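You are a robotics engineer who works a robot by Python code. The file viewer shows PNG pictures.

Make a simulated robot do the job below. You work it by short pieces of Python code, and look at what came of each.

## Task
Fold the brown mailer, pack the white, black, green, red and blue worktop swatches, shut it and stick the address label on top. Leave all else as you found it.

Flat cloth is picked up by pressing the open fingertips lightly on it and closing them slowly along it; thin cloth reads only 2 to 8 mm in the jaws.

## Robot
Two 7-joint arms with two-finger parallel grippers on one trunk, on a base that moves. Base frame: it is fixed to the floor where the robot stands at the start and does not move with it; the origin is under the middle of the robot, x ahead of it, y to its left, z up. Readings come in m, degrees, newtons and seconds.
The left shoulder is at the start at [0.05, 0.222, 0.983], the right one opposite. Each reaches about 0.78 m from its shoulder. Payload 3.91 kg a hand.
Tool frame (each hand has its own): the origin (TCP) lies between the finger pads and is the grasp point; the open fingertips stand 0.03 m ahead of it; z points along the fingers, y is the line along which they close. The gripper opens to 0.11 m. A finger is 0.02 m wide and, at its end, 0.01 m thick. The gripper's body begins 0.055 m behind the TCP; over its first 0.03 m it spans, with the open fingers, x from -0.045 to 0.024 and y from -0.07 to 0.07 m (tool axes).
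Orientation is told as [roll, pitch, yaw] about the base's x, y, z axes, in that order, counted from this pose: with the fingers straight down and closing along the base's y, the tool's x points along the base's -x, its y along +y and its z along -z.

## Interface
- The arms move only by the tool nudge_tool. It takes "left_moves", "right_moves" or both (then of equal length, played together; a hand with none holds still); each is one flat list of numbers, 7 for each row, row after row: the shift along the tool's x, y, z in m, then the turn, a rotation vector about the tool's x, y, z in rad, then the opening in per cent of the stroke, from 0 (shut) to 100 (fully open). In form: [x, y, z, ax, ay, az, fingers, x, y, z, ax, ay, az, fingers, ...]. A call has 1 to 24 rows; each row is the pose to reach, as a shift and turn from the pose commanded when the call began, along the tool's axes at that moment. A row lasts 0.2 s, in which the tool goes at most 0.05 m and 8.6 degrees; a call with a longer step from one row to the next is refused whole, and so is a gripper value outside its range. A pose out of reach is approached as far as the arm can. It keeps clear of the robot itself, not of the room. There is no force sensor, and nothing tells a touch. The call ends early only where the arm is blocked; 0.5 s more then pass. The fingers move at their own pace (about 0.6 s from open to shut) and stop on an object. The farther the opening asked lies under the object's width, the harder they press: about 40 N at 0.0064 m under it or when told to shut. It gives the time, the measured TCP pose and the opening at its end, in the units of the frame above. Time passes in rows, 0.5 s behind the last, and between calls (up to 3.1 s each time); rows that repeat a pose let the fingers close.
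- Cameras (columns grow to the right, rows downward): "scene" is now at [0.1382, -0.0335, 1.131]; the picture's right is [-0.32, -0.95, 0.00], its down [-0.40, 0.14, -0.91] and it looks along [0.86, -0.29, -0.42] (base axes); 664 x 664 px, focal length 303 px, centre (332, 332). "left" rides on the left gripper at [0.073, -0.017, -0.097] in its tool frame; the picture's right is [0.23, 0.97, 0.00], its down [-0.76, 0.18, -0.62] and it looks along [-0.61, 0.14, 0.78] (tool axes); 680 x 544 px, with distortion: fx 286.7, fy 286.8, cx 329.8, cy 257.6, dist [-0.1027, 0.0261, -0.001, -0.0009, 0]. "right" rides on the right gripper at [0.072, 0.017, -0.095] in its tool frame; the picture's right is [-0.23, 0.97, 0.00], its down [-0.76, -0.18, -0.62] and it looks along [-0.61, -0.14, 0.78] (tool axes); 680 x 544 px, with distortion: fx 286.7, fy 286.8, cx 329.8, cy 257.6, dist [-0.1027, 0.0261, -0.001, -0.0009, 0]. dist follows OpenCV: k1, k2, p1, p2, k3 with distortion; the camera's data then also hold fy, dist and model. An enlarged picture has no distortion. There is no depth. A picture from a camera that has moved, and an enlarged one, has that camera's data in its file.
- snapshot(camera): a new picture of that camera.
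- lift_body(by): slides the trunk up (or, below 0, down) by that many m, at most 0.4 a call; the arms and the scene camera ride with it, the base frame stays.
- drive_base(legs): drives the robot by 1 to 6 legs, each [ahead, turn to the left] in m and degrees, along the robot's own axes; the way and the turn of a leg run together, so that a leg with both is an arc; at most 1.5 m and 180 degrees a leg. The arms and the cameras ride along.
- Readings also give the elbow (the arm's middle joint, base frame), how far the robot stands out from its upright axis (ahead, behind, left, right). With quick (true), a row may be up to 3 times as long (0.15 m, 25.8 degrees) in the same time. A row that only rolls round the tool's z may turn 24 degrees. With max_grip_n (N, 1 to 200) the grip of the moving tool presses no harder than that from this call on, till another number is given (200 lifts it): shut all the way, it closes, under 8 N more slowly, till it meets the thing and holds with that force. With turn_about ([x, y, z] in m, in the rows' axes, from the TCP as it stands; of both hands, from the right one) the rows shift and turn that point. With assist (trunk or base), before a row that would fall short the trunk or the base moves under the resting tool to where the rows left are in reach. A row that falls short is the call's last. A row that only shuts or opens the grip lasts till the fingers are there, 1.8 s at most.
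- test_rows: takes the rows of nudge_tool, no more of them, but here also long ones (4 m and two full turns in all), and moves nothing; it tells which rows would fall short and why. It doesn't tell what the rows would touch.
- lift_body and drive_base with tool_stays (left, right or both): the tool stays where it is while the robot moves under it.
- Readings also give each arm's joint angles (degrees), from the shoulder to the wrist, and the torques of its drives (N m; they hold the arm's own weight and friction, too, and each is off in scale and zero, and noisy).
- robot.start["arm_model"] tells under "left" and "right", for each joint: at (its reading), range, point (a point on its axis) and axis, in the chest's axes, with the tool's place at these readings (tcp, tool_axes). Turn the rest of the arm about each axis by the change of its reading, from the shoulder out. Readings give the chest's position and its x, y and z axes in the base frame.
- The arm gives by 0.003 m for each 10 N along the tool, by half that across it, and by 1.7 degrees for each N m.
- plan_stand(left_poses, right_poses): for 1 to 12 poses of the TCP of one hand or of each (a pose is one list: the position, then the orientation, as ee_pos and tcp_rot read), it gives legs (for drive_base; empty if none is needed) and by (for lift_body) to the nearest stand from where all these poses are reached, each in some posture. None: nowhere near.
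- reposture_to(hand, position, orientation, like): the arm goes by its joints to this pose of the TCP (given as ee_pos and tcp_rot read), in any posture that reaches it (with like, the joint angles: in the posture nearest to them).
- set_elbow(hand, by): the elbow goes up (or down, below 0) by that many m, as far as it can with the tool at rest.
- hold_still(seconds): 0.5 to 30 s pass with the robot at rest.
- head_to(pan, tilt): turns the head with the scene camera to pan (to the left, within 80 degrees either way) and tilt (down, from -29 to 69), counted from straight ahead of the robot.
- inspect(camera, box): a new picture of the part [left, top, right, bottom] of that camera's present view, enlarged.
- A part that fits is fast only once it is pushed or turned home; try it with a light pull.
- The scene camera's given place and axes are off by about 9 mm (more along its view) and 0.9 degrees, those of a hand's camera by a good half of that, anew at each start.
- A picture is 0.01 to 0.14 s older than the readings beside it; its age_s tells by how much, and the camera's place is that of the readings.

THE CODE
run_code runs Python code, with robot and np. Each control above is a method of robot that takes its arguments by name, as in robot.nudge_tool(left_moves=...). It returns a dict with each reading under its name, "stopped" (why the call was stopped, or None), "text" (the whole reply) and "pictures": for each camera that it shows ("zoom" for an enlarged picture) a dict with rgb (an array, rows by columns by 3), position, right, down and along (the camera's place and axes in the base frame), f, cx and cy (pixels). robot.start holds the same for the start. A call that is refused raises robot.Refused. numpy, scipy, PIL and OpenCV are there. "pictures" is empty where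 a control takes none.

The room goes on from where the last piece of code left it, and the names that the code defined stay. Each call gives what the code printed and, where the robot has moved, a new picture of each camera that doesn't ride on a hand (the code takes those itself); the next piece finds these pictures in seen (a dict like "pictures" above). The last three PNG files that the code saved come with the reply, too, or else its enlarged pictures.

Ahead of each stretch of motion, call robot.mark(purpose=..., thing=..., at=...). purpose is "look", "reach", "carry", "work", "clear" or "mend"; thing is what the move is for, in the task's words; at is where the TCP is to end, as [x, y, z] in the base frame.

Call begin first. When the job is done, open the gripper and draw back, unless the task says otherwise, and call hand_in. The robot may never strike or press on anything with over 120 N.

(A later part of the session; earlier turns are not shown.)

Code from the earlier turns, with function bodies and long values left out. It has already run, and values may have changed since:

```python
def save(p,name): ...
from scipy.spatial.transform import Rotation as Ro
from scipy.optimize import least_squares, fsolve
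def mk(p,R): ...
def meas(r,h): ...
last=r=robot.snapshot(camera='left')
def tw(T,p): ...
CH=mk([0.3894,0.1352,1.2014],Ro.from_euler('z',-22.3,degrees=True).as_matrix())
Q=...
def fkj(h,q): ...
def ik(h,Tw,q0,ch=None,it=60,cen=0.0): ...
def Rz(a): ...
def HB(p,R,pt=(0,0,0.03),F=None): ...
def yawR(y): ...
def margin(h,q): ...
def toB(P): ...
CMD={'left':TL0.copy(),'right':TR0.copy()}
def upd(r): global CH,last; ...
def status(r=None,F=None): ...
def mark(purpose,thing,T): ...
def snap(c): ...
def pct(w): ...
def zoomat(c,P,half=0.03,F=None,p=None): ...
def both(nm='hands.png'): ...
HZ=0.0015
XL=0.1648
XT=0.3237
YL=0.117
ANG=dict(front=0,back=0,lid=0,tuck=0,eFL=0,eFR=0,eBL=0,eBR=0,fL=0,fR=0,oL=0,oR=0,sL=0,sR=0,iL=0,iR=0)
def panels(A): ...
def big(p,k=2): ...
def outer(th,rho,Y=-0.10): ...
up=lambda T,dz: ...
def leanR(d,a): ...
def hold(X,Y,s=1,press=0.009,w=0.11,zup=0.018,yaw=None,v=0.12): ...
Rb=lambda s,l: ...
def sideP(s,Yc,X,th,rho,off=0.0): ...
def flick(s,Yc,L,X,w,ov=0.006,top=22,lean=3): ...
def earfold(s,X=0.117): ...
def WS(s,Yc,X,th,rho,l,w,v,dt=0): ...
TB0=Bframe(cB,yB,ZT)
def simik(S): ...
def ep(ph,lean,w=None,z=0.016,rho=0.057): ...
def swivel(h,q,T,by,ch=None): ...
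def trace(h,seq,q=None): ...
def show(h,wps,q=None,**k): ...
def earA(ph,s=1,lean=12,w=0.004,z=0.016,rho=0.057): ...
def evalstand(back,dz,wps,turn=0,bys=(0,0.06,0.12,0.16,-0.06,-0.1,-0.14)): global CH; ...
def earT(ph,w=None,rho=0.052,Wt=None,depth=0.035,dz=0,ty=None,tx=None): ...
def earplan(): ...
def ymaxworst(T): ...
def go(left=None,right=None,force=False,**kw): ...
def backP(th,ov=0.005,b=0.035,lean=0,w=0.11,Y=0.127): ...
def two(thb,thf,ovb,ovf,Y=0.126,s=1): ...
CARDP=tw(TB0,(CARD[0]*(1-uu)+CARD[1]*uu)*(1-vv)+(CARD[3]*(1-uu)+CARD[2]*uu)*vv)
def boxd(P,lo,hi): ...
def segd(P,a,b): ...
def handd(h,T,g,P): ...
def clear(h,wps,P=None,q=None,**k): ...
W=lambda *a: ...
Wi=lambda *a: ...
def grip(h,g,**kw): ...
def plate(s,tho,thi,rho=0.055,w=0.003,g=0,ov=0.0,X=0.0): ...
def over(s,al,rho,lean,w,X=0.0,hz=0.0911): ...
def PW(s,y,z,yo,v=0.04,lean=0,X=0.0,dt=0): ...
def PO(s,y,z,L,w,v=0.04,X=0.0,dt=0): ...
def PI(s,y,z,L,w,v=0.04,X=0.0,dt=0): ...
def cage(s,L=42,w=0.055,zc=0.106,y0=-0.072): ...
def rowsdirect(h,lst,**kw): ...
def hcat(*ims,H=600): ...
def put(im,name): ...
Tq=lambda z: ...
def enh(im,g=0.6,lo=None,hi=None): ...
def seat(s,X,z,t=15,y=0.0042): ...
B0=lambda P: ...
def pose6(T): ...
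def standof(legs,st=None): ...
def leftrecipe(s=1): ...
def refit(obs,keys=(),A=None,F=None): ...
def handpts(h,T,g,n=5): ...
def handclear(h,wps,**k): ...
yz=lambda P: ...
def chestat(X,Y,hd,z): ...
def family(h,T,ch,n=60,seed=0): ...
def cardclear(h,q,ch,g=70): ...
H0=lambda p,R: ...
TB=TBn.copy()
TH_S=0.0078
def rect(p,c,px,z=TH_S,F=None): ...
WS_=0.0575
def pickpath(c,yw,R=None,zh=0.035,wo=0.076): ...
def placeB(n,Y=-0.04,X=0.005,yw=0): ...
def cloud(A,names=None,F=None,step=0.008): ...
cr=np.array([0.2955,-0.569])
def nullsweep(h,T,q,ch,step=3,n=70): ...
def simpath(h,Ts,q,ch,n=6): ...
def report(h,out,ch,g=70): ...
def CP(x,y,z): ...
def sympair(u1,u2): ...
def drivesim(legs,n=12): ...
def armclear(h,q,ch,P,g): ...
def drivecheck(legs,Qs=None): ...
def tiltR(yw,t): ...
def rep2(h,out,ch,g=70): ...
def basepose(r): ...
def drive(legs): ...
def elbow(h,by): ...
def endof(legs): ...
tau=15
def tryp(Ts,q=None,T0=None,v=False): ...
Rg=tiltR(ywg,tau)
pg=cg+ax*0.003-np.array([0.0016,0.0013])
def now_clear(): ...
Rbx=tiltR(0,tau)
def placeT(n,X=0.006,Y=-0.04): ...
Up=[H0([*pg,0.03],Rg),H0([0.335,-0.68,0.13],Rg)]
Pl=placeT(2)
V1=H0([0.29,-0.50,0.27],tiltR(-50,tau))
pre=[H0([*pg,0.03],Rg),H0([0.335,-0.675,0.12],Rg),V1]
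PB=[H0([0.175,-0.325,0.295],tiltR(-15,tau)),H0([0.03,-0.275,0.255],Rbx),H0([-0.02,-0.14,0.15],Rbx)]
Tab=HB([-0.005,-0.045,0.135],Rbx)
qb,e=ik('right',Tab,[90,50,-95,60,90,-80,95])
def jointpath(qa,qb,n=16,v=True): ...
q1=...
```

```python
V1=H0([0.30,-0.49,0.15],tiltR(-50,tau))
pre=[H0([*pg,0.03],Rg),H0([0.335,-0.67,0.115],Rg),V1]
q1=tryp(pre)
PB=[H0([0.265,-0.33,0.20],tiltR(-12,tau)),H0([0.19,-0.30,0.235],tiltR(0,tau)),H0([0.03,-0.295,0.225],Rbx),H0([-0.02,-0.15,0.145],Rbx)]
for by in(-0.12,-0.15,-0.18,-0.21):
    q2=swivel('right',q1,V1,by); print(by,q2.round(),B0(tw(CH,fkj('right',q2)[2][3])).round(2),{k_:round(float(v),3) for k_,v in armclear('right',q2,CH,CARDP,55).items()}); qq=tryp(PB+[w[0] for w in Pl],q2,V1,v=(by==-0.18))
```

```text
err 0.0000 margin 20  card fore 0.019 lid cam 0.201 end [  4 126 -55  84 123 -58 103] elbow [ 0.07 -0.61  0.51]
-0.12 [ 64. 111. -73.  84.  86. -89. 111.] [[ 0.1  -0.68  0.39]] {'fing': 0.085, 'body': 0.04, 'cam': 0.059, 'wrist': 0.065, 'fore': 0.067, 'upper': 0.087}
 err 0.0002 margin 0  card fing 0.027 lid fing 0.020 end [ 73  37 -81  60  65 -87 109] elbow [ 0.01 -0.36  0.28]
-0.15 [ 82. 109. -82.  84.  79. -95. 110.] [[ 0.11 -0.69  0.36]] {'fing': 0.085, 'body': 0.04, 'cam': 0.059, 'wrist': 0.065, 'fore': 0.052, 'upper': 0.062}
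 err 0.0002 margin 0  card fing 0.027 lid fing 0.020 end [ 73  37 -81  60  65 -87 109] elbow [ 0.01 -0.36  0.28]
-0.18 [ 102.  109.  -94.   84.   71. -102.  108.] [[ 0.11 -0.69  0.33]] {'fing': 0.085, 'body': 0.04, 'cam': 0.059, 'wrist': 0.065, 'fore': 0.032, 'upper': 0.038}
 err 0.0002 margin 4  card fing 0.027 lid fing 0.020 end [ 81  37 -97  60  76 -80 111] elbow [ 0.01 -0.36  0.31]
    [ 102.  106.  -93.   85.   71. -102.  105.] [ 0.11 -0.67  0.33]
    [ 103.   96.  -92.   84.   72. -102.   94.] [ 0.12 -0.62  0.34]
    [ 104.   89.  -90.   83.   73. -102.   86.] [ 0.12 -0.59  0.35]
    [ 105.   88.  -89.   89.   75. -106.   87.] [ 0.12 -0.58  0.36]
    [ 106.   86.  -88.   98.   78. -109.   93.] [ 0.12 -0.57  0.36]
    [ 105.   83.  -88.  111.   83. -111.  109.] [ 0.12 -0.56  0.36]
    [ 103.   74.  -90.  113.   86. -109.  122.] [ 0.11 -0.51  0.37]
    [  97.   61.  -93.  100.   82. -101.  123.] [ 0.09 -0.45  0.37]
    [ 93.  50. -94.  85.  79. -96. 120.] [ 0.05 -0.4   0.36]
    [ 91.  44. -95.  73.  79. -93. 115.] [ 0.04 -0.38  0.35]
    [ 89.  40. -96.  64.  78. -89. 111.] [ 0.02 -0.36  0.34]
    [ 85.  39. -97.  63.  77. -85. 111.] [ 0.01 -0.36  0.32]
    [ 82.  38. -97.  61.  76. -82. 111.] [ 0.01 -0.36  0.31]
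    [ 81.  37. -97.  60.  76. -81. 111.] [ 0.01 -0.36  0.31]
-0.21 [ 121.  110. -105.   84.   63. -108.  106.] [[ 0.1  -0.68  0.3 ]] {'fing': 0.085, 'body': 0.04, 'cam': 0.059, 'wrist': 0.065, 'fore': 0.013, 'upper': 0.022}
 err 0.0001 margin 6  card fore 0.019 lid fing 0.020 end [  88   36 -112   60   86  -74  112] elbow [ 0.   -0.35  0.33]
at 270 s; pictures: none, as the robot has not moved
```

```python
PB=[H0([0.265,-0.33,0.195],tiltR(-12,tau)),H0([0.19,-0.298,0.228],tiltR(0,tau)),H0([0.03,-0.285,0.215],leanR([0,1],12)@Rbx),H0([-0.015,-0.15,0.14],leanR([0,1],8)@Rbx)]
qq=tryp(PB+[w[0] for w in Pl],swivel('right',q1,V1,-0.165),V1)
mark('carry','green worktop swatch into the mailer',Pl[-1][0])
r=go(right=[(pre[0],None,0.08),(pre[1],None,0.18),(pre[2],None,0.2)],w=42)
zel=B0(last['right_elbow'])[0,2]
r=elbow('right',0.345-zel); now_clear()
qq=tryp(PB+[w[0] for w in Pl],v=True)
Wc=[(T,None,0.2) for T in PB]+Pl
go(right=Wc,test=True)
RB3=snap('right'); save(big(RB3),'b.png')
```

```text
err 0.0002 margin 8  card body 0.026 lid fing 0.016 end [ 77  37 -90  60  71 -83 111] elbow [ 0.01 -0.36  0.29]
t 272.3 stopped None chest z 1.1974
  left tip [-0.3094 -0.3046  0.2401] err mm [ 0.1  0.1 -0.3] deg [-0.   0.1 -0. ] w 0.0301 q [100   4 -83  94 123 -97 -72] elbow [-0.59 -0.22  0.4 ]
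  right tip [ 0.3107 -0.4455  0.1515] err mm [ 0.7 -0.5  1.5] deg [-0.2 -0.1  0.1] w 0.0572 q [  4 126 -55  85 123 -58 103] elbow [ 0.09 -0.56  0.51]
['time_s: 274.8']
t 274.8 stopped None chest z 1.1978
  left tip [-0.3091 -0.3047  0.2399] err mm [ 0.3 -0.  -0.5] deg [-0.1 -0.   0.1] w 0.0301 q [100   4 -83  94 123 -96 -72] elbow [-0.59 -0.21  0.41]
  right tip [ 0.3102 -0.4464  0.1504] err mm [ 0.2 -1.4  0.4] deg [-0.  -0.1  0.1] w 0.0572 q [ 91 109 -88  85  75 -98 110] elbow [ 0.11 -0.64  0.35]
{'fing': 0.088, 'body': 0.04, 'cam': 0.058, 'wrist': 0.065, 'fore': 0.043, 'upper': 0.05} [[ 0.104 -0.688  0.348]]
 err 0.0002 margin 8  card body 0.026 lid fing 0.016 end [ 77  37 -90  60  71 -83 111] elbow [ 0.01 -0.36  0.29]
    [ 91. 106. -87.  85.  75. -99. 106.] [ 0.11 -0.67  0.35]
    [  92.   97.  -83.   84.   74. -100.   95.] [ 0.12 -0.63  0.35]
    [  94.   89.  -81.   83.   73. -102.   86.] [ 0.12 -0.59  0.35]
    [  95.   88.  -80.   89.   74. -105.   87.] [ 0.12 -0.58  0.35]
    [  96.   88.  -79.   99.   77. -106.   93.] [ 0.12 -0.58  0.35]
    [  95.   88.  -79.  116.   80. -103.  111.] [ 0.12 -0.58  0.35]
    [  94.   80.  -81.  121.   78. -100.  125.] [ 0.12 -0.54  0.36]
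    [ 90.  66. -84. 108.  74. -97. 126.] [ 0.1  -0.47  0.35]
    [ 87.  54. -87.  92.  72. -94. 123.] [ 0.07 -0.42  0.34]
    [ 87.  46. -88.  77.  73. -93. 116.] [ 0.04 -0.38  0.34]
    [ 85.  40. -89.  64.  73. -92. 110.] [ 0.02 -0.36  0.33]
    [ 81.  39. -90.  63.  72. -88. 111.] [ 0.02 -0.36  0.31]
    [ 79.  38. -90.  61.  71. -85. 111.] [ 0.01 -0.36  0.3 ]
    [ 78.  38. -90.  60.  71. -84. 111.] [ 0.01 -0.36  0.3 ]
rows 24
 ik right worst 0.0002 margin 9 [ 78.  37. -90.  60.  71. -83. 111.] elbow [ 0.01 -0.67  0.29] [ 0.12 -0.36  0.36]
every row is in reach
at 275 s; pictures: scene, b.png
```

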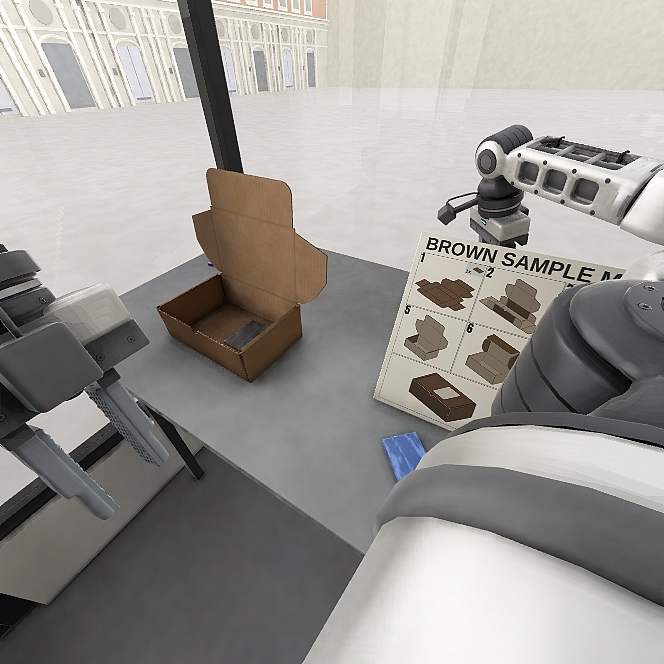

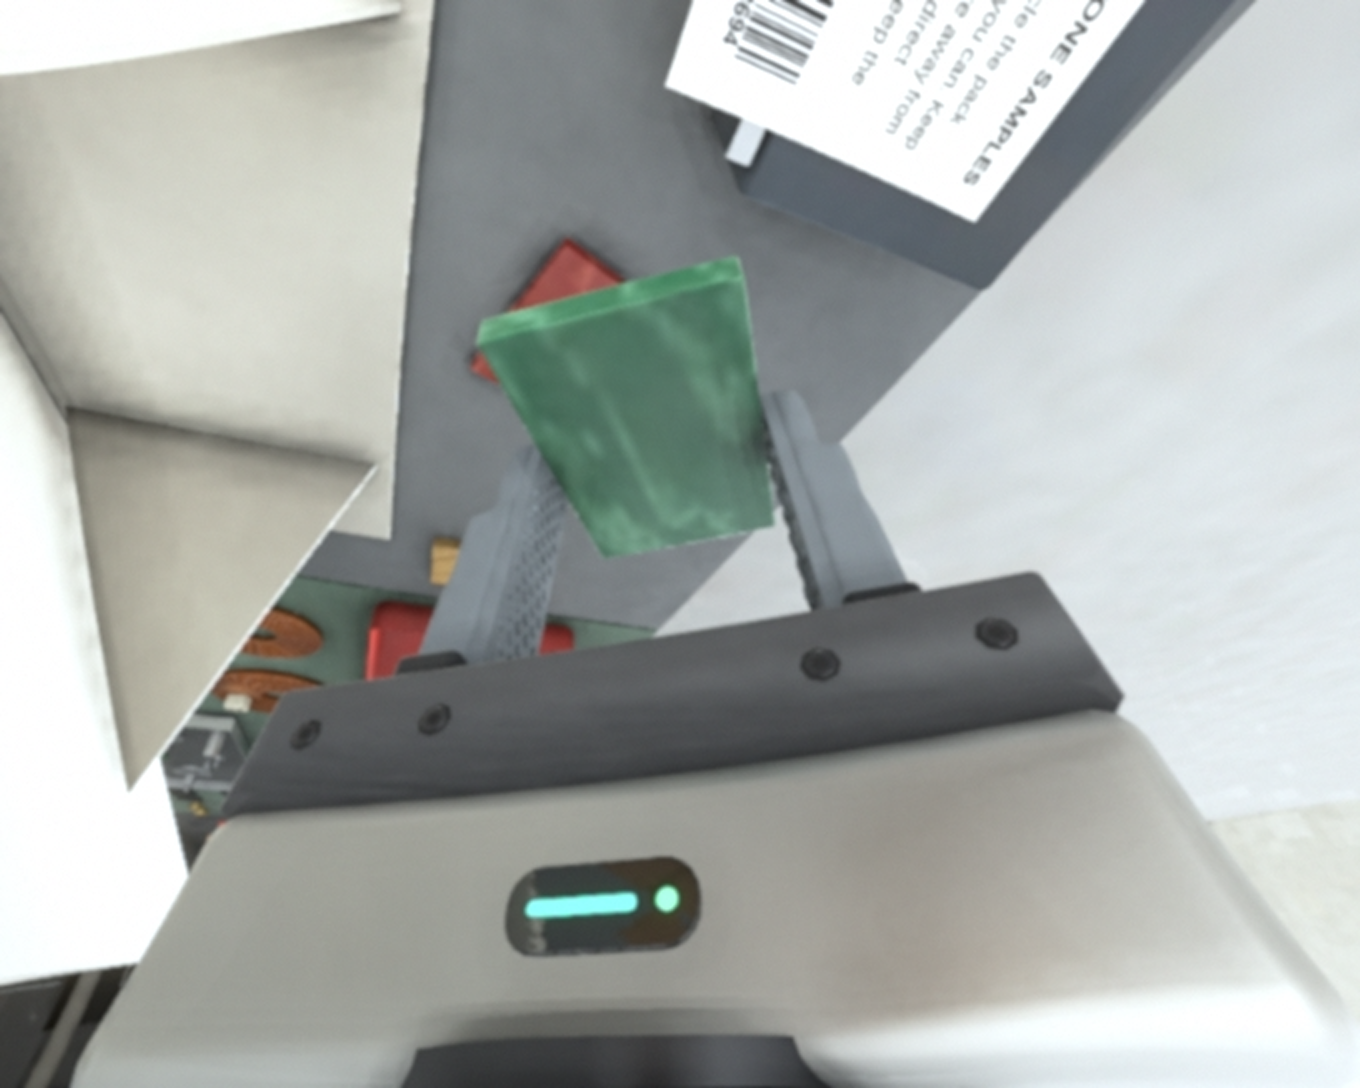

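```python
r=go(right=Wc,w=42)
a,b=both()
```

```text
t 279.7 stopped None chest z 1.1995
  left tip [-0.3098 -0.3053  0.2403] err mm [-0.3 -0.6 -0.1] deg [0. 0. 0.] w 0.0301 q [100   4 -83  94 123 -96 -72] elbow [-0.59 -0.21  0.41]
  right tip [ 0.0054 -0.0403  0.0239] err mm [-0.6 -0.3  3.5] deg [ 0.2 -0.2 -0.1] w 0.0572 q [ 78  37 -90  60  71 -83 111] elbow [ 0.02 -0.31  0.3 ]
at 280 s; pictures: scene, hands.png
```

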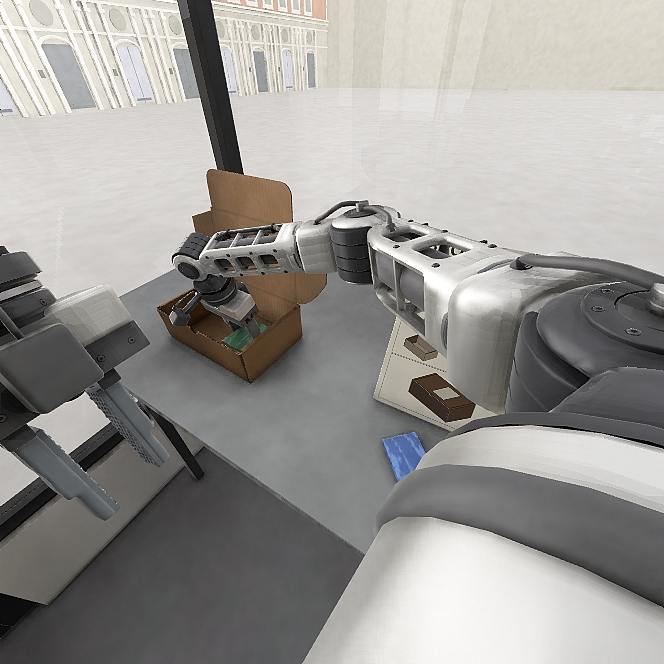

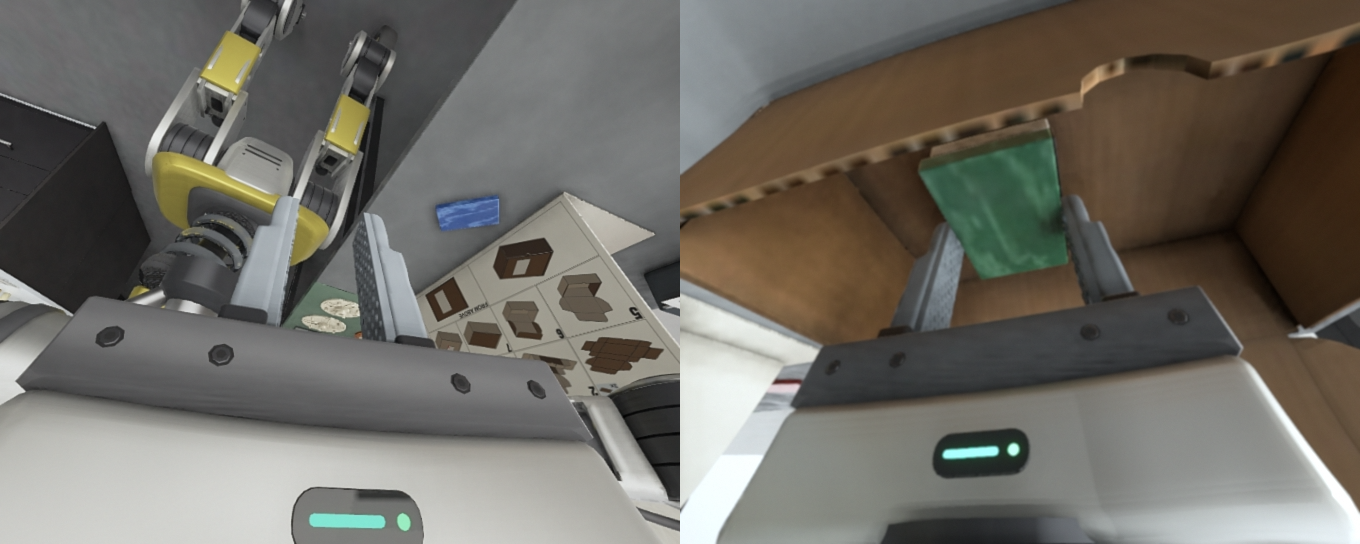

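```python
DISP=tw(TB0,np.array([[x,y,z] for x in np.linspace(0.268,0.42,12) for y in np.linspace(-0.45,-0.32,12) for z in(0.04,0.077) if x>0.30 or (z>0.07 and -0.43<y<-0.35)]))
Rr=yawR(-105)
V2=H0([0.305,-0.50,0.14],tiltR(-65,5)); Hr=H0([cr[0]+0.003,cr[1],0.125],Rr); Tr=H0([*cr,0.0005],Rr)
rel=[(up(CMD['right'],-0.0015),None,0.05,0.2),(up(CMD['right'],-0.0015),pct(0.074),0.05,0.3),(HB([0.004,-0.042,0.112],Rbx),None,0.18)]
back=PB[::-1]+[V2,Hr]
q1=tryp([w[0] for w in rel]+back,v=True)
for by in(0.1,0.14,0.17,0.2):
    q2=swivel('right',q1,Hr,by); print(by,q2.round()); q3=tryp([Tr],q2,Hr)
print(armclear('right',q3,CH,DISP,70))
```

```text
err 0.0000 margin 8  card body 0.026 lid fing 0.016 end [ 95 123 -92  80  87 -92 148] elbow [ 0.07 -0.75  0.34]
    [ 77.  37. -90.  59.  71. -83. 110.] [ 0.01 -0.36  0.29]
    [ 77.  37. -90.  59.  71. -83. 110.] [ 0.01 -0.36  0.29]
    [ 77.  37. -90.  59.  71. -83. 110.] [ 0.01 -0.36  0.29]
    [ 77.  37. -90.  59.  71. -83. 110.] [ 0.01 -0.36  0.29]
    [ 79.  38. -90.  61.  71. -84. 111.] [ 0.01 -0.36  0.3 ]
    [ 83.  40. -89.  64.  73. -90. 111.] [ 0.02 -0.36  0.32]
    [ 86.  43. -88.  71.  73. -94. 113.] [ 0.03 -0.37  0.34]
    [ 87.  52. -87.  87.  73. -94. 121.] [ 0.06 -0.41  0.34]
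    [ 88.  61. -86. 102.  73. -95. 126.] [ 0.09 -0.45  0.35]
    [ 92.  76. -82. 117.  76. -99. 126.] [ 0.11 -0.52  0.36]
    [  95.   87.  -80.  120.   80. -102.  117.] [ 0.12 -0.58  0.36]
    [  96.   88.  -79.  105.   79. -105.   99.] [ 0.12 -0.58  0.36]
    [  95.   87.  -80.   91.   75. -106.   87.] [ 0.12 -0.58  0.36]
    [  94.   89.  -81.   85.   74. -102.   86.] [ 0.12 -0.59  0.35]
    [  92.   93.  -83.   81.   75. -100.   92.] [ 0.12 -0.61  0.35]
    [ 91. 104. -86.  80.  81. -97. 108.] [ 0.11 -0.67  0.35]
    [ 92. 113. -90.  77.  85. -94. 122.] [ 0.1  -0.71  0.35]
    [ 94. 119. -91.  79.  87. -93. 138.] [ 0.09 -0.73  0.34]
0.1 [ 54. 123. -85.  80. 114. -70. 144.]
 err 0.0000 margin 25  card fore 0.000 lid body 0.323 end [  60  112 -107   75  117  -52  142] elbow [ 0.1  -0.69  0.39]
0.14 [ 34. 125. -82.  80. 131. -60. 137.]
 err 0.0000 margin 24  card fore 0.010 lid body 0.323 end [ 38 110 -97  75 132 -45 136] elbow [ 0.11 -0.66  0.42]
0.17 [ 16. 126. -80.  80. 150. -53. 127.]
 err 0.0000 margin 15  card fore 0.016 lid body 0.323 end [ 16 110 -86  75 149 -40 127] elbow [ 0.11 -0.63  0.43]
0.2 [  5. 128. -79.  80. 162. -50. 119.]
 err 0.0000 margin 2  card fore 0.018 lid body 0.323 end [  3 111 -80  75 160 -38 120] elbow [ 0.11 -0.61  0.44]
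{'fing': np.float64(0.10962285651446237), 'body': np.float64(0.09394272893491051), 'cam': np.float64(0.052631590678774036), 'wrist': np.float64(0.09604160647536754), 'fore': np.float64(0.14193605927850178), 'upper': np.float64(0.37482515764503416)}
at 280 s; pictures: none, as the robot has not moved
```

```python
mark('reach','red worktop swatch',Hr)
r=go(right=rel+[(T,None,0.2) for T in back],w=42); now_clear()
b=snap('right'); zr=zoomat('right',[*cr,0.008],0.06,F=TB0); save(zr,'zr.png')
r=elbow('right',0.18); now_clear()
q3=tryp([Tr])
```

```text
t 287.2 stopped None chest z 1.2037
  left tip [-0.3094 -0.3048  0.2397] err mm [ 0.1 -0.1 -0.7] deg [-0.1 -0.   0. ] w 0.0301 q [100   5 -83  94 122 -96 -72] elbow [-0.59 -0.22  0.41]
  right tip [ 0.3083 -0.5243  0.1263] err mm [-0.2 -0.3  1.3] deg [ 0.3 -0.1 -0.3] w 0.074 q [ 98 123 -93  80  85 -93 148] elbow [ 0.08 -0.71  0.33]
{'fing': 0.089, 'body': 0.048, 'cam': 0.125, 'wrist': 0.077, 'fore': 0.028, 'upper': 0.069} [[ 0.074 -0.755  0.331]]
['time_s: 289.7']
t 289.7 stopped None chest z 1.2041
  left tip [-0.3095 -0.3044  0.2399] err mm [-0.   0.3 -0.5] deg [-0.1 -0.   0. ] w 0.0301 q [100   5 -83  94 122 -96 -72] elbow [-0.59 -0.21  0.41]
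  right tip [ 0.3087 -0.5246  0.1262] err mm [ 0.2 -0.6  1.2] deg [0.  0.1 0. ] w 0.074 q [ 16 126 -80  80 149 -52 127] elbow [ 0.09 -0.6   0.51]
{'fing': 0.09, 'body': 0.049, 'cam': 0.126, 'wrist': 0.078, 'fore': 0.094, 'upper': 0.201} [[ 0.076 -0.646  0.507]]
 err 0.0000 margin 15  card fore 0.017 lid body 0.323 end [ 17 110 -87  75 149 -39 126] elbow [ 0.11 -0.63  0.43]
at 290 s; pictures: scene, zr.png
```

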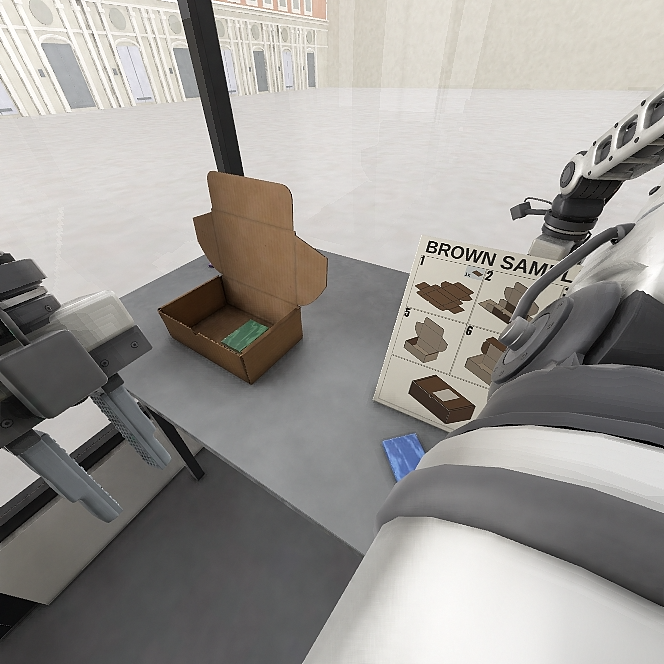

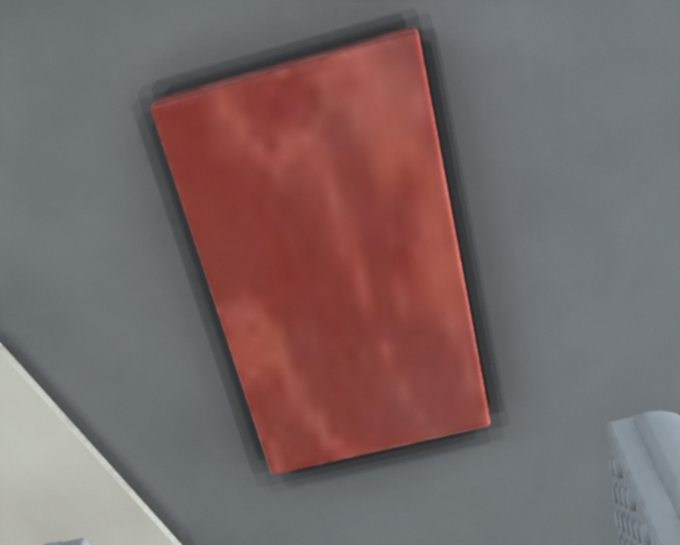

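```python
cr,ywr=rect(zr,'right',[(152,106),(417,33),(491,425),(272,474)]); Rr=yawR(ywr-180)
Tr=H0([*cr,0.0003],Rr)
mark('reach','red worktop swatch',Tr)
r=go(right=[(H0([*cr,0.035],Rr),None,0.13)]); now_clear()
o=simpath('right',[CMD['right'],Tr],Q['right'],CH); rep2('right',o,CH)
assert armclear('right',o[-1][0],CH,CARDP,70)['fore']>0.011
r=go(right=[(H0([*cr,0.008],Rr),None,0.06),(Tr,None,0.03),(Tr,pct(WS_-0.0055),0.03,0.4)]); now_clear()
V1=H0([0.305,-0.50,0.15],yawR(-60))
pre=[H0([*cr,0.03],Rr),H0([cr[0]+0.004,cr[1],0.10],yawR(-98)),V1]
q1=tryp(pre)
PBr=[H0([0.265,-0.33,0.195],tiltR(-15,10)),H0([0.19,-0.298,0.228],tiltR(0,tau)),H0([0.03,-0.285,0.215],leanR([0,1],12)@Rbx),H0([-0.015,-0.15,0.14],leanR([0,1],8)@tiltR(0,6))]
def placeV(n,X=0.004,Y=-0.04):
    z=0.003+n*0.008
    return [(HB([X,Y,0.108],yawR(0)),None,0.15),(HB([X,Y,z+0.014],yawR(0)),None,0.13),(HB([X,Y,z-0.001],yawR(0)),None,0.03)]
Pl=placeV(3)
q2=swivel('right',q1,V1,0.345-B0(tw(CH,fkj('right',q1)[2][3]))[0,2]); qq=tryp(PBr+[w[0] for w in Pl],q2,V1)
```

```text
centre [ 0.2947 -0.5679] long axis 75.1 sides [0.057  0.0893 0.0577 0.0895]
t 290.9 stopped None chest z 1.2044
  left tip [-0.3095 -0.3047  0.2401] err mm [-0.   0.  -0.3] deg [-0.1 -0.   0. ] w 0.0301 q [ 99   5 -83  94 122 -96 -72] elbow [-0.59 -0.21  0.41]
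  right tip [ 0.3048 -0.5218  0.0355] err mm [0.1 1.2 0.5] deg [ 0.   0.1 -0.2] w 0.074 q [ 22 114 -87  78 142 -44 131] elbow [ 0.11 -0.6   0.45]
{'fing': 0.131, 'body': 0.077, 'cam': 0.126, 'wrist': 0.073, 'fore': 0.034, 'upper': 0.142} [[ 0.101 -0.649  0.449]]
 err 0.0000 margin 21  card fore 0.015 lid body 0.322 end [ 23 110 -90  75 143 -41 130] elbow [ 0.11 -0.64  0.43]
t 292.7 stopped None chest z 1.2044
  left tip [-0.3094 -0.3047  0.2401] err mm [ 0.1 -0.  -0.3] deg [-0.1 -0.   0. ] w 0.0301 q [100   5 -83  94 122 -96 -72] elbow [-0.59 -0.21  0.41]
  right tip [ 0.3046 -0.5221  0.0016] err mm [-0.1  0.8  1.3] deg [ 0.1  0.2 -0.3] w 0.0575 q [ 23 110 -90  75 143 -41 130] elbow [ 0.12 -0.6   0.43]
{'fing': 0.157, 'body': 0.093, 'cam': 0.141, 'wrist': 0.081, 'fore': 0.016, 'upper': 0.117} [[ 0.109 -0.644  0.432]]
 err 0.0001 margin 21  card fore 0.018 lid cam 0.253 end [ 24 120 -66  75 130 -65  99] elbow [ 0.09 -0.65  0.48]
 err 0.0001 margin 9  card body 0.028 lid fing 0.016 end [ 77  40 -88  54  86 -79  99] elbow [ 0.02 -0.37  0.3 ]
at 293 s; pictures: scene
```

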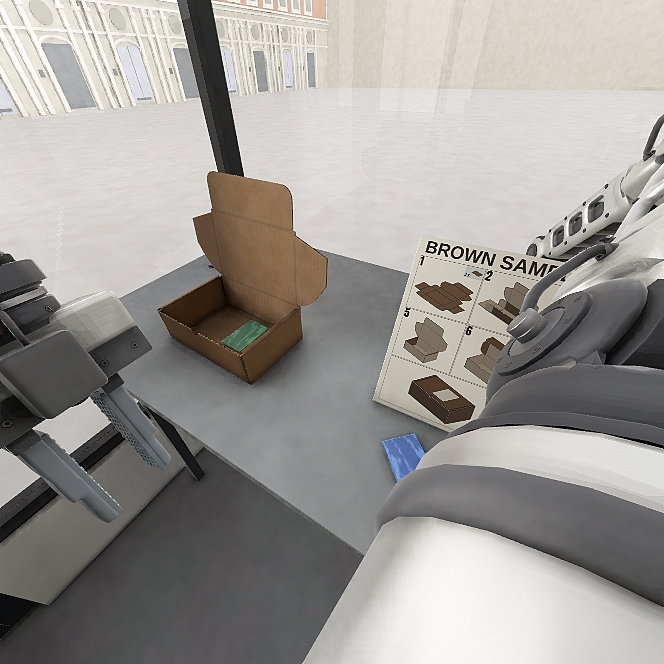

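```python
mark('carry','red worktop swatch into the mailer',Pl[-1][0])
r=go(right=[(pre[0],None,0.08),(pre[1],None,0.16),(pre[2],None,0.2)],w=42)
r=elbow('right',0.35-B0(last['right_elbow'])[0,2]); d=now_clear()
RB4=snap('right'); save(big(RB4),'b.png')
o=simpath('right',[CMD['right']]+PBr+[w[0] for w in Pl],Q['right'],CH); rep2('right',o,CH)
assert max(e for q,e in o)<0.001 and min(min(armclear('right',q,CH,CARDP,55).values()) for q,e in o)>0.02
r=go(right=[(T,None,0.2) for T in PBr]+Pl,w=42)
a,b=both()
```

```text
t 295.0 stopped None chest z 1.2044
  left tip [-0.3093 -0.3048  0.2401] err mm [ 0.2 -0.1 -0.3] deg [-0.1  0.1 -0. ] w 0.0301 q [100   5 -83  94 122 -96 -72] elbow [-0.59 -0.21  0.41]
  right tip [ 0.315  -0.4545  0.1516] err mm [0.  0.5 1.6] deg [-0.1 -0.2 -0.2] w 0.0575 q [ 24 120 -66  76 129 -65  99] elbow [ 0.1  -0.61  0.48]
['time_s: 297.3']
t 297.3 stopped None chest z 1.2004
  left tip [-0.31   -0.3045  0.2395] err mm [-0.6  0.3 -0.9] deg [-0.1 -0.   0. ] w 0.0301 q [100   4 -83  94 123 -97 -72] elbow [-0.59 -0.21  0.4 ]
  right tip [ 0.3151 -0.4543  0.1516] err mm [0.1 0.7 1.6] deg [ 0.  -0.2 -0.4] w 0.0575 q [ 92 112 -86  76  88 -95 109] elbow [ 0.11 -0.66  0.35]
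{'fing': 0.099, 'body': 0.061, 'cam': 0.098, 'wrist': 0.095, 'fore': 0.047, 'upper': 0.056} [[ 0.101 -0.702  0.35 ]]
 err 0.0001 margin 8  card body 0.028 lid fing 0.016 end [ 76  40 -84  54  83 -81  99] elbow [ 0.02 -0.37  0.29]
t 302.4 stopped None chest z 1.2004
  left tip [-0.3098 -0.3053  0.2401] err mm [-0.3 -0.6 -0.3] deg [ 0.  -0.1  0. ] w 0.0301 q [100   5 -83  94 123 -96 -72] elbow [-0.59 -0.21  0.4 ]
  right tip [ 0.0046 -0.0398  0.0317] err mm [0.6 0.2 5.7] deg [-0.1  0.1 -0.3] w 0.0575 q [ 77  40 -85  54  84 -81  99] elbow [ 0.03 -0.32  0.3 ]
at 302 s; pictures: scene, b.png, hands.png
```

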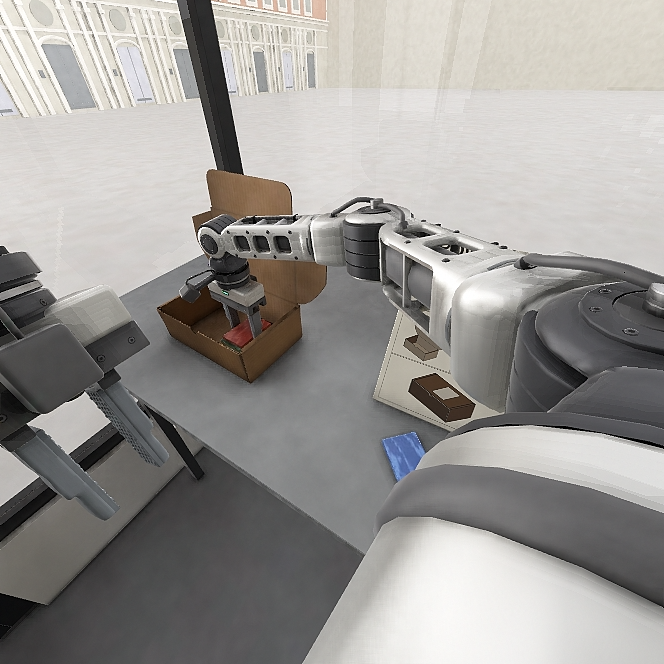

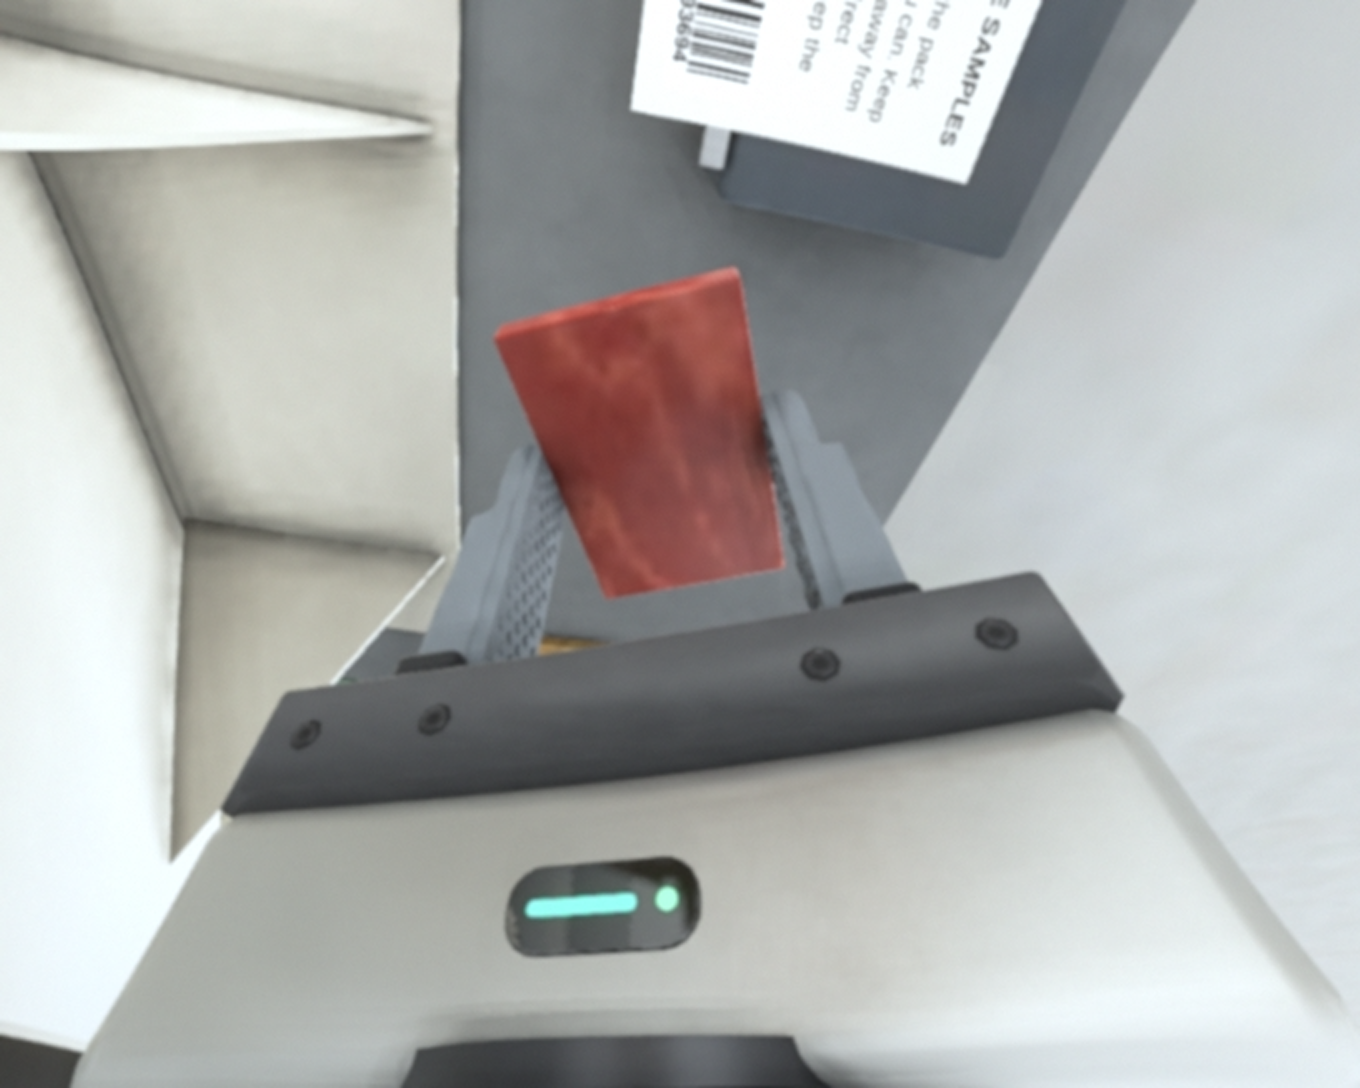

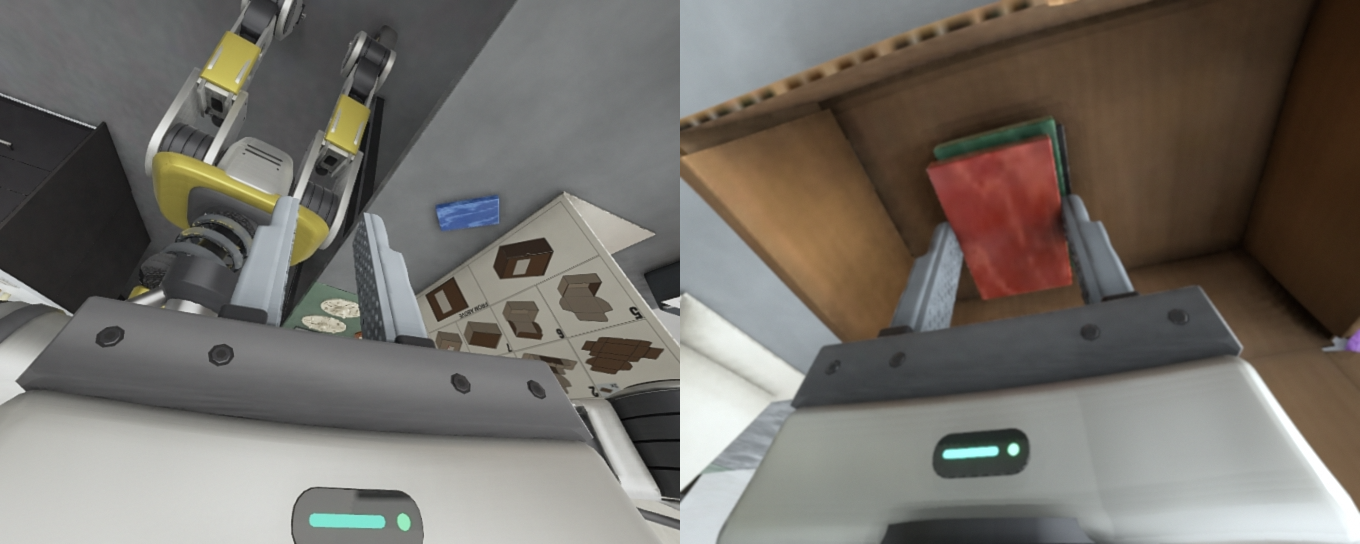

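```python
TH_S=0.009
def Rcols(x,z): x=np.array(x,float); z=np.array(z,float); return np.c_[x,np.cross(z,x),z]
def flapT(s,th,phi,a=0.103,r=0.058,back=None,F=None,beta=0,off=0.0):
    A=dict(ANG); A['back']=ANG['back'] if back is None else back; A['lid']=180-A['back']-phi; n='L' if s>0 else 'R'; A['f'+n]=th
    Tp=panels(A)['f'+n][0]; R=Rz(s*beta)@Rcols([0,s,0],[-1,0,0]); F=TB if F is None else F
    return F@Tp@mk(np.array([XL+a,s*(YL+r),HZ+off])-R@[0,0,0.03],R)
def tuckT(th,phi,b=0.047,yt=0.094,s=-1,back=None,F=None,off=0.0):
    A=dict(ANG); A['back']=ANG['back'] if back is None else back; A['lid']=180-A['back']-phi; A['tuck']=th
    Tp=panels(A)['tuck'][0]; R=Rcols([-1,0,0],[0,-s,0]); F=TB if F is None else F
    return F@Tp@mk(np.array([XT+b,s*yt,HZ+off])-R@[0,0,0.03],R)
def rep3(h,Ts,q,ch,n=4,v=False):
    o=simpath(h,Ts,q,ch,n); Qs=np.array([x for x,e in o]); El=np.array([B0(tw(ch,fkj(h,x)[2][3]))[0] for x in Qs]); mg=[margin(h,x) for x in Qs]; i=int(np.argmin(mg))
    cl=min(min(armclear(h,x,ch,CARDP,20).values()) for x in Qs)
    print(' ',h,'err %.4f'%max(e for x,e in o),'margin %.0f'%mg[i],Qs[i].round().astype(int),'end',Qs[-1].round().astype(int),'glass %.3f'%(El@[-0.045,1,0]-0.0077).max(),'elbow z %.2f'%El[:,2].min(),'card %.3f'%cl)
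    if v:
        for x,E_ in list(zip(Qs,El))[n-1::n]: print('     ',x.round().astype(int),E_.round(2))
    return Qs[-1]
for st in [(-0.46,-0.17,4),(-0.47,-0.13,2)]:
    ch=chestat(*st,0.35); print(st)
    for h,s_,q0 in(('left',1,[105,20,-100,60,100,-90,-50]),('right',-1,[95,25,-90,60,85,-95,-20])):
        Ts=[flapT(s_,0,97,a=0.16),flapT(s_,0,97)]+[flapT(s_,t,97) for t in(30,60,94)]+[flapT(s_,94,p) for p in(80,60,42)]+[flapT(s_,92,42,a=0.15)]
        q,e=ik(h,Ts[0],q0,ch=ch); q=rep3(h,Ts,q,ch,v=True)
        if h=='right':
            T1=Ts[-1]; T3=tuckT(0,42,yt=0.14); rv=Ro.from_matrix(T1[:3,:3].T@T3[:3,:3]).as_rotvec(); print('turn',np.degrees(np.linalg.norm(rv)))
            q=rep3(h,[T1,T3,tuckT(0,42)]+[tuckT(t,42) for t in(35,70,101)]+[tuckT(101,23),tuckT(101,23,yt=0.15)],q,ch,v=True)
```

```text
(-0.46, -0.17, 4)
  left err 0.0197 margin 0 [ 46  68 -62 144  26 -77  74] end [ 16  50 -25 144  25 -89  51] glass 0.338 elbow z 0.17 card 0.388
      [ 101   28 -101   49  103  -98  -73] [-0.17  0.19  0.4 ]
      [ 103   34 -103   63  105  -97  -36] [-0.18  0.22  0.4 ]
      [ 105   36 -104   72  107  -95    1] [-0.19  0.23  0.41]
      [ 107   33 -106   76  110  -93   40] [-0.19  0.22  0.42]
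      [ 111   47 -108  104   95  -77   55] [-0.24  0.28  0.42]
      [ 109   59 -114  129   63  -66   77] [-0.28  0.31  0.4 ]
      [  96   64 -121  139   20  -66   98] [-0.3   0.32  0.35]
      [ 16  50 -25 144  25 -89  51] [-0.37  0.28  0.17]
  right err 0.0002 margin 9 [  98   10  -85   48   97 -106  -46] end [  97    9 -109  130   45 -102  129] glass -0.399 elbow z 0.36 card 0.100
      [  94   12  -86   54   95 -101  -43] [-0.1  -0.41  0.37]
      [  94   16  -86   65   97 -101   -6] [-0.1  -0.43  0.37]
      [  95   15  -86   69   99 -100   30] [-0.1  -0.43  0.38]
      [ 96  10 -88  67 100 -99  66] [-0.1  -0.4   0.38]
      [ 98  18 -91  94  87 -89  85] [-0.1  -0.44  0.39]
      [  98   18 -100  115   64  -86  108] [-0.1  -0.44  0.39]
      [  94   11 -113  123   39  -95  128] [-0.1  -0.41  0.36]
      [  97    9 -109  130   45 -102  129] [-0.1  -0.4   0.38]
turn 121.16134060310311
  right err 0.0002 margin 0 [ 110   29 -147  143  -29  -74  115] end [  73   53 -119  101 -152  -46   42] glass -0.435 elbow z 0.27 card 0.063
      [ 113   49 -146  116 -129  -47  158] [-0.19 -0.59  0.41]
      [ 107   44 -139  116 -121  -41  152] [-0.16 -0.57  0.4 ]
      [  98   47 -132  116 -127  -38  117] [-0.17 -0.58  0.37]
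      [  88   48 -125  112 -135  -36   85] [-0.17 -0.58  0.33]
      [  81   47 -119  106 -143  -37   60] [-0.17 -0.58  0.31]
      [  70   46 -115  101 -148  -38   39] [-0.18 -0.57  0.27]
      [  73   53 -119  101 -152  -46   42] [-0.2  -0.6   0.29]
(-0.47, -0.13, 2)
  left err 0.0170 margin 0 [ 69  61 -88 144  24 -83  87] end [ 24  44 -36 144  18 -97  55] glass 0.355 elbow z 0.15 card 0.388
      [ 100   26 -101   50  104  -98  -68] [-0.16  0.22  0.4 ]
      [ 103   32 -103   64  106  -96  -31] [-0.18  0.24  0.41]
      [ 105   33 -104   72  108  -94    5] [-0.18  0.25  0.41]
      [ 107   30 -106   75  111  -92   44] [-0.18  0.24  0.42]
      [ 111   43 -109  104   95  -77   60] [-0.22  0.29  0.43]
      [ 110   52 -116  128   63  -67   85] [-0.25  0.32  0.41]
      [  98   54 -123  139   22  -72  106] [-0.25  0.33  0.37]
      [ 24  44 -36 144  18 -97  55] [-0.33  0.29  0.15]
  right err 0.0001 margin 9 [  98   10  -85   45   96 -106  -52] end [  94   18 -108  134   40 -100  123] glass -0.376 elbow z 0.35 card 0.100
      [  94   13  -86   51   95 -102  -49] [-0.12 -0.39  0.37]
      [  94   17  -86   63   97 -101  -12] [-0.12 -0.41  0.37]
      [  95   17  -86   68   98 -101   24] [-0.12 -0.41  0.38]
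      [  96   13  -87   67  100 -100   61] [-0.12 -0.39  0.38]
      [ 97  22 -91  95  87 -89  80] [-0.13 -0.43  0.38]
      [ 96  24 -99 118  62 -85 103] [-0.13 -0.44  0.38]
      [  91   19 -112  127   34  -93  121] [-0.12 -0.42  0.35]
      [  94   18 -108  134   40 -100  123] [-0.12 -0.41  0.37]
turn 121.16134060310311
  right err 0.0021 margin 0 [ 109   22 -134  144    7  -85  123] end [  71   56 -115   96 -161  -52   50] glass -0.440 elbow z 0.27 card 0.063
      [ 112   53 -146  112 -139  -51  167] [-0.22 -0.57  0.41]
      [ 108   47 -139  113 -132  -45  162] [-0.2  -0.55  0.4 ]
      [  98   51 -132  113 -139  -42  128] [-0.2  -0.56  0.36]
      [  87   51 -124  108 -146  -41   96] [-0.21 -0.57  0.33]
      [  80   50 -116  102 -153  -42   70] [-0.2  -0.56  0.31]
      [  69   49 -112   98 -157  -44   48] [-0.21 -0.55  0.27]
      [  71   56 -115   96 -161  -52   50] [-0.23 -0.58  0.28]
at 302 s; pictures: none, as the robot has not moved
```

```python
ch=chestat(-0.48,-0.16,2,0.385)
res={}
for h,s_,q0 in(('left',1,[100,20,-95,60,100,-90,-50]),('right',-1,[90,25,-85,60,85,-95,-20])):
    Ts=[flapT(s_,0,97,a=0.16),flapT(s_,0,97)]+[flapT(s_,t,97) for t in(30,60,94)]+[flapT(s_,94,p) for p in(80,60,42)]+[flapT(s_,92,42,a=0.145)]
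    q,e=ik(h,Ts[0],q0,ch=ch); res[h]=rep3(h,Ts,q,ch)
T3=tuckT(0,42,yt=0.135)
seen_=[]
for q in family('right',T3,ch,60,seed=1)+[ik('right',T3,[60,30,-40,110,40,50,0],ch=ch)[0]]:
    if margin('right',q)<8 or q[0]<20 or q[1]>90: continue
    key=(int(q[5]>0),int(q[2]//20))
    if key in seen_: continue
    seen_.append(key); print(q.round().astype(int),B0(tw(ch,fkj('right',q)[2][3])).round(2))
    rep3('right',[T3,tuckT(0,42)]+[tuckT(t,42) for t in(35,70,101)]+[tuckT(101,23),tuckT(101,23,yt=0.15)],q,ch)
```

```text
left err 0.0002 margin 2 [  88   67 -116  142   17  -70   96] end [  88   67 -116  142   17  -70   96] glass 0.341 elbow z 0.36 card 0.388
  right err 0.0001 margin 12 [  94    3  -83   36   91 -103  -54] end [  85   13 -108  125   32 -100  119] glass -0.369 elbow z 0.34 card 0.100
[ 27  46 -40 107 -44  49  52] [[-0.3  -0.58  0.2 ]]
  right err 0.0000 margin 37 [ 29  43 -42 107 -47  46  53] end [ 10  27 -22  89 -61  69 -79] glass -0.471 elbow z 0.12 card 0.063
[  80   55 -110  107   19   40    2] [[-0.23 -0.61  0.35]]
  right err 0.0002 margin 37 [  79   53 -108  107   20   37    1] end [  40   49  -76   89  -11   50 -110] glass -0.554 elbow z 0.21 card 0.063
[ 51  56 -73 107 -14  39  28] [[-0.27 -0.61  0.27]]
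  right err 0.0002 margin 37 [ 52  53 -74 107 -15  36  29] end [ 19  40 -42  89 -41  58 -90] glass -0.522 elbow z 0.15 card 0.063
[ 41  53 -59 107 -26  42  38] [[-0.28 -0.6   0.25]]
  right err 0.0002 margin 37 [ 42  50 -61 107 -28  39  39] end [ 15  35 -33  89 -50  62 -85] glass -0.503 elbow z 0.14 card 0.063
[ 58  57 -81 107  -7  39  22] [[-0.26 -0.61  0.29]]
  right err 0.0001 margin 37 [ 58  54 -82 107  -7  36  23] end [ 23  42 -49  89 -35  55 -94] glass -0.532 elbow z 0.16 card 0.063
at 302 s; pictures: none, as the robot has not moved
```

```python
A42=dict(ANG); A42.update(lid=180-ANG['back']-42,fL=92,fR=90)
P42=cloud(A42); PL=handpts('left',flapT(1,94,42),3)
def jp(h,qa,qb,ch,clouds,n=16,v=True,g=30):
    Qs=[qa*(1-t)+qb*t for t in np.linspace(0,1,n+1)]
    print('  ',{nm:round(float(min(min(armclear(h,q,ch,P,g).values()) for q in Qs)),3) for nm,P in clouds.items()})
    if v:
        for q_ in Qs[::2]:
            T=ch@fkj(h,q_)[0]; print('     tip',toB(tw(T,[0,0,.03]))[0].round(3),'dir',(TB[:3,:3].T@T[:3,2]).round(2),'wrist',toB(tw(T,[0,0,-.19]))[0].round(2))
Tw1=flapT(-1,92,42,a=0.145); Tw2=mk(TB[:3,:3]@[-0.02,-0.075,0.025],np.eye(3))@Tw1
q1=rep3('right',[Tw1,Tw2],res['right'],ch)
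for yt in(0.15,):
    T3=tuckT(0,42,yt=yt)
    for q0 in([80,55,-110,107,19,40,2],[58,57,-81,107,-7,39,22]):
        qb,e=ik('right',T3,q0,ch=ch); print(q1.round(),qb.round()); jp('right',q1,qb,ch,dict(box=P42,left=PL,card=CARDP))
```

```text
right err 0.0000 margin 3 [  90   28 -110  141   32 -100  119] end [  90   28 -110  141   32 -100  119] glass -0.439 elbow z 0.36 card 0.206
[  90.   28. -110.  141.   32. -100.  119.] [  81.   57. -111.  106.   18.   42.    2.]
   {'box': 0.0, 'left': 0.109, 'card': 0.101}
     tip [-0.081 -0.19   0.164] dir [ 0.74  0.   -0.67] wrist [-0.24 -0.19  0.31]
     tip [-0.07  -0.155  0.142] dir [ 0.67  0.19 -0.72] wrist [-0.22 -0.2   0.3 ]
     tip [-0.06  -0.125  0.133] dir [ 0.59  0.38 -0.72] wrist [-0.19 -0.21  0.29]
     tip [-0.052 -0.101  0.135] dir [ 0.5   0.56 -0.66] wrist [-0.16 -0.22  0.28]
     tip [-0.045 -0.088  0.145] dir [ 0.42  0.71 -0.56] wrist [-0.14 -0.24  0.27]
     tip [-0.042 -0.085  0.161] dir [ 0.33  0.84 -0.44] wrist [-0.11 -0.27  0.26]
     tip [-0.045 -0.095  0.181] dir [ 0.23  0.93 -0.29] wrist [-0.1  -0.3   0.25]
     tip [-0.053 -0.117  0.202] dir [ 0.12  0.98 -0.14] wrist [-0.08 -0.33  0.23]
     tip [-0.067 -0.15   0.223] dir [ 0.  1. -0.] wrist [-0.07 -0.37  0.22]
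[  90.   28. -110.  141.   32. -100.  119.] [ 57.  59. -81. 106.  -6.  41.  22.]
   {'box': 0.0, 'left': 0.09, 'card': 0.101}
     tip [-0.081 -0.19   0.164] dir [ 0.74  0.   -0.67] wrist [-0.24 -0.19  0.31]
     tip [-0.066 -0.141  0.154] dir [ 0.69  0.24 -0.69] wrist [-0.22 -0.19  0.31]
     tip [-0.05  -0.101  0.16 ] dir [ 0.63  0.46 -0.62] wrist [-0.19 -0.2   0.3 ]
     tip [-0.036 -0.075  0.177] dir [ 0.58  0.64 -0.51] wrist [-0.16 -0.22  0.29]
     tip [-0.025 -0.065  0.197] dir [ 0.51  0.78 -0.36] wrist [-0.14 -0.24  0.28]
     tip [-0.022 -0.068  0.214] dir [ 0.42  0.88 -0.23] wrist [-0.11 -0.26  0.26]
     tip [-0.028 -0.085  0.226] dir [ 0.3   0.95 -0.11] wrist [-0.09 -0.29  0.25]
     tip [-0.043 -0.113  0.228] dir [ 0.16  0.99 -0.04] wrist [-0.08 -0.33  0.24]
     tip [-0.067 -0.15   0.223] dir [ 0.  1. -0.] wrist [-0.07 -0.37  0.22]
at 302 s; pictures: none, as the robot has not moved
```

```python
CB=np.linalg.inv(TB0)@CH; hd0=np.degrees(np.arctan2(CB[1,0],CB[0,0]))
Tt=H0(CP(0.35,-0.28,0.13),yawR(hd0-40))
rel=[(up(CMD['right'],0.003),pct(0.074),0.05,0.4),(HB([0.002,-0.042,0.115],yawR(0)),None,0.18),(Tt,None,0.2)]
q1=tryp([w[0] for w in rel]); print(B0(Tt[:3,3]))
mark('clear','red worktop swatch',Tt)
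r=go(right=rel,w=42)
def liftbody(by):
    z0=last['chest position'][2]; M0={h:meas(last,h) for h in CMD}; r=robot.lift_body(by=float(by)); upd(r)
    dz=np.mean([meas(r,h)[2,3]-M0[h][2,3] for h in CMD])
    for h in CMD: CMD[h]=up(CMD[h],dz)
    print('lift',round(dz,4),r['stopped'],r['trunk travel left (down, up)']); status(); return r
C=np.linalg.inv(TB0)@basepose(last); X0,Y0,h0=C[0,3],C[1,3],np.degrees(np.arctan2(C[1,0],C[0,0]))
so=least_squares(lambda v:(endof([[0.12,9],[0.12,v[0]],[v[1],0],[0.0,v[2]]])-[-0.485,-0.16,2])*[100,100,0.1],[12,0.2,-105]); legs=[[0.12,9],[0.12,so.x[0]],[so.x[1],0],[0.0,so.x[2]]]; print(np.round(legs,3))
_=drivecheck(legs)
```

```text
err 0.0000 margin 19  card upper 0.035 lid body 0.039 end [ 83  72 -83 125  89 -92  93] elbow [ 0.11 -0.5   0.34]
[[-0.094  -0.2943  0.16  ]]
t 305.2 stopped None chest z 1.2011
  left tip [-0.3117 -0.3045  0.2399] err mm [-2.2  0.2 -0.5] deg [-0.1 -0.   0. ] w 0.0301 q [100   5 -83  94 123 -96 -72] elbow [-0.59 -0.21  0.4 ]
  right tip [-0.0826 -0.2493  0.1313] err mm [1.5 0.  1.3] deg [ 0.1 -0.3 -0.2] w 0.0746 q [ 85  72 -85 126  89 -91  93] elbow [ 0.12 -0.46  0.34]
[[   0.12     9.   ]
 [   0.12    11.655]
 [   0.23     0.   ]
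 [   0.    -104.093]]
left lid cam 0.174
left card body 0.295
  glass measure [0.263 0.217]
right lid upper 0.005
right card upper 0.036
  glass measure [0.126 0.257]
hip gap 0.0 end [-0.487 -0.161  0.351] 2.1
at 305 s; pictures: scene
```

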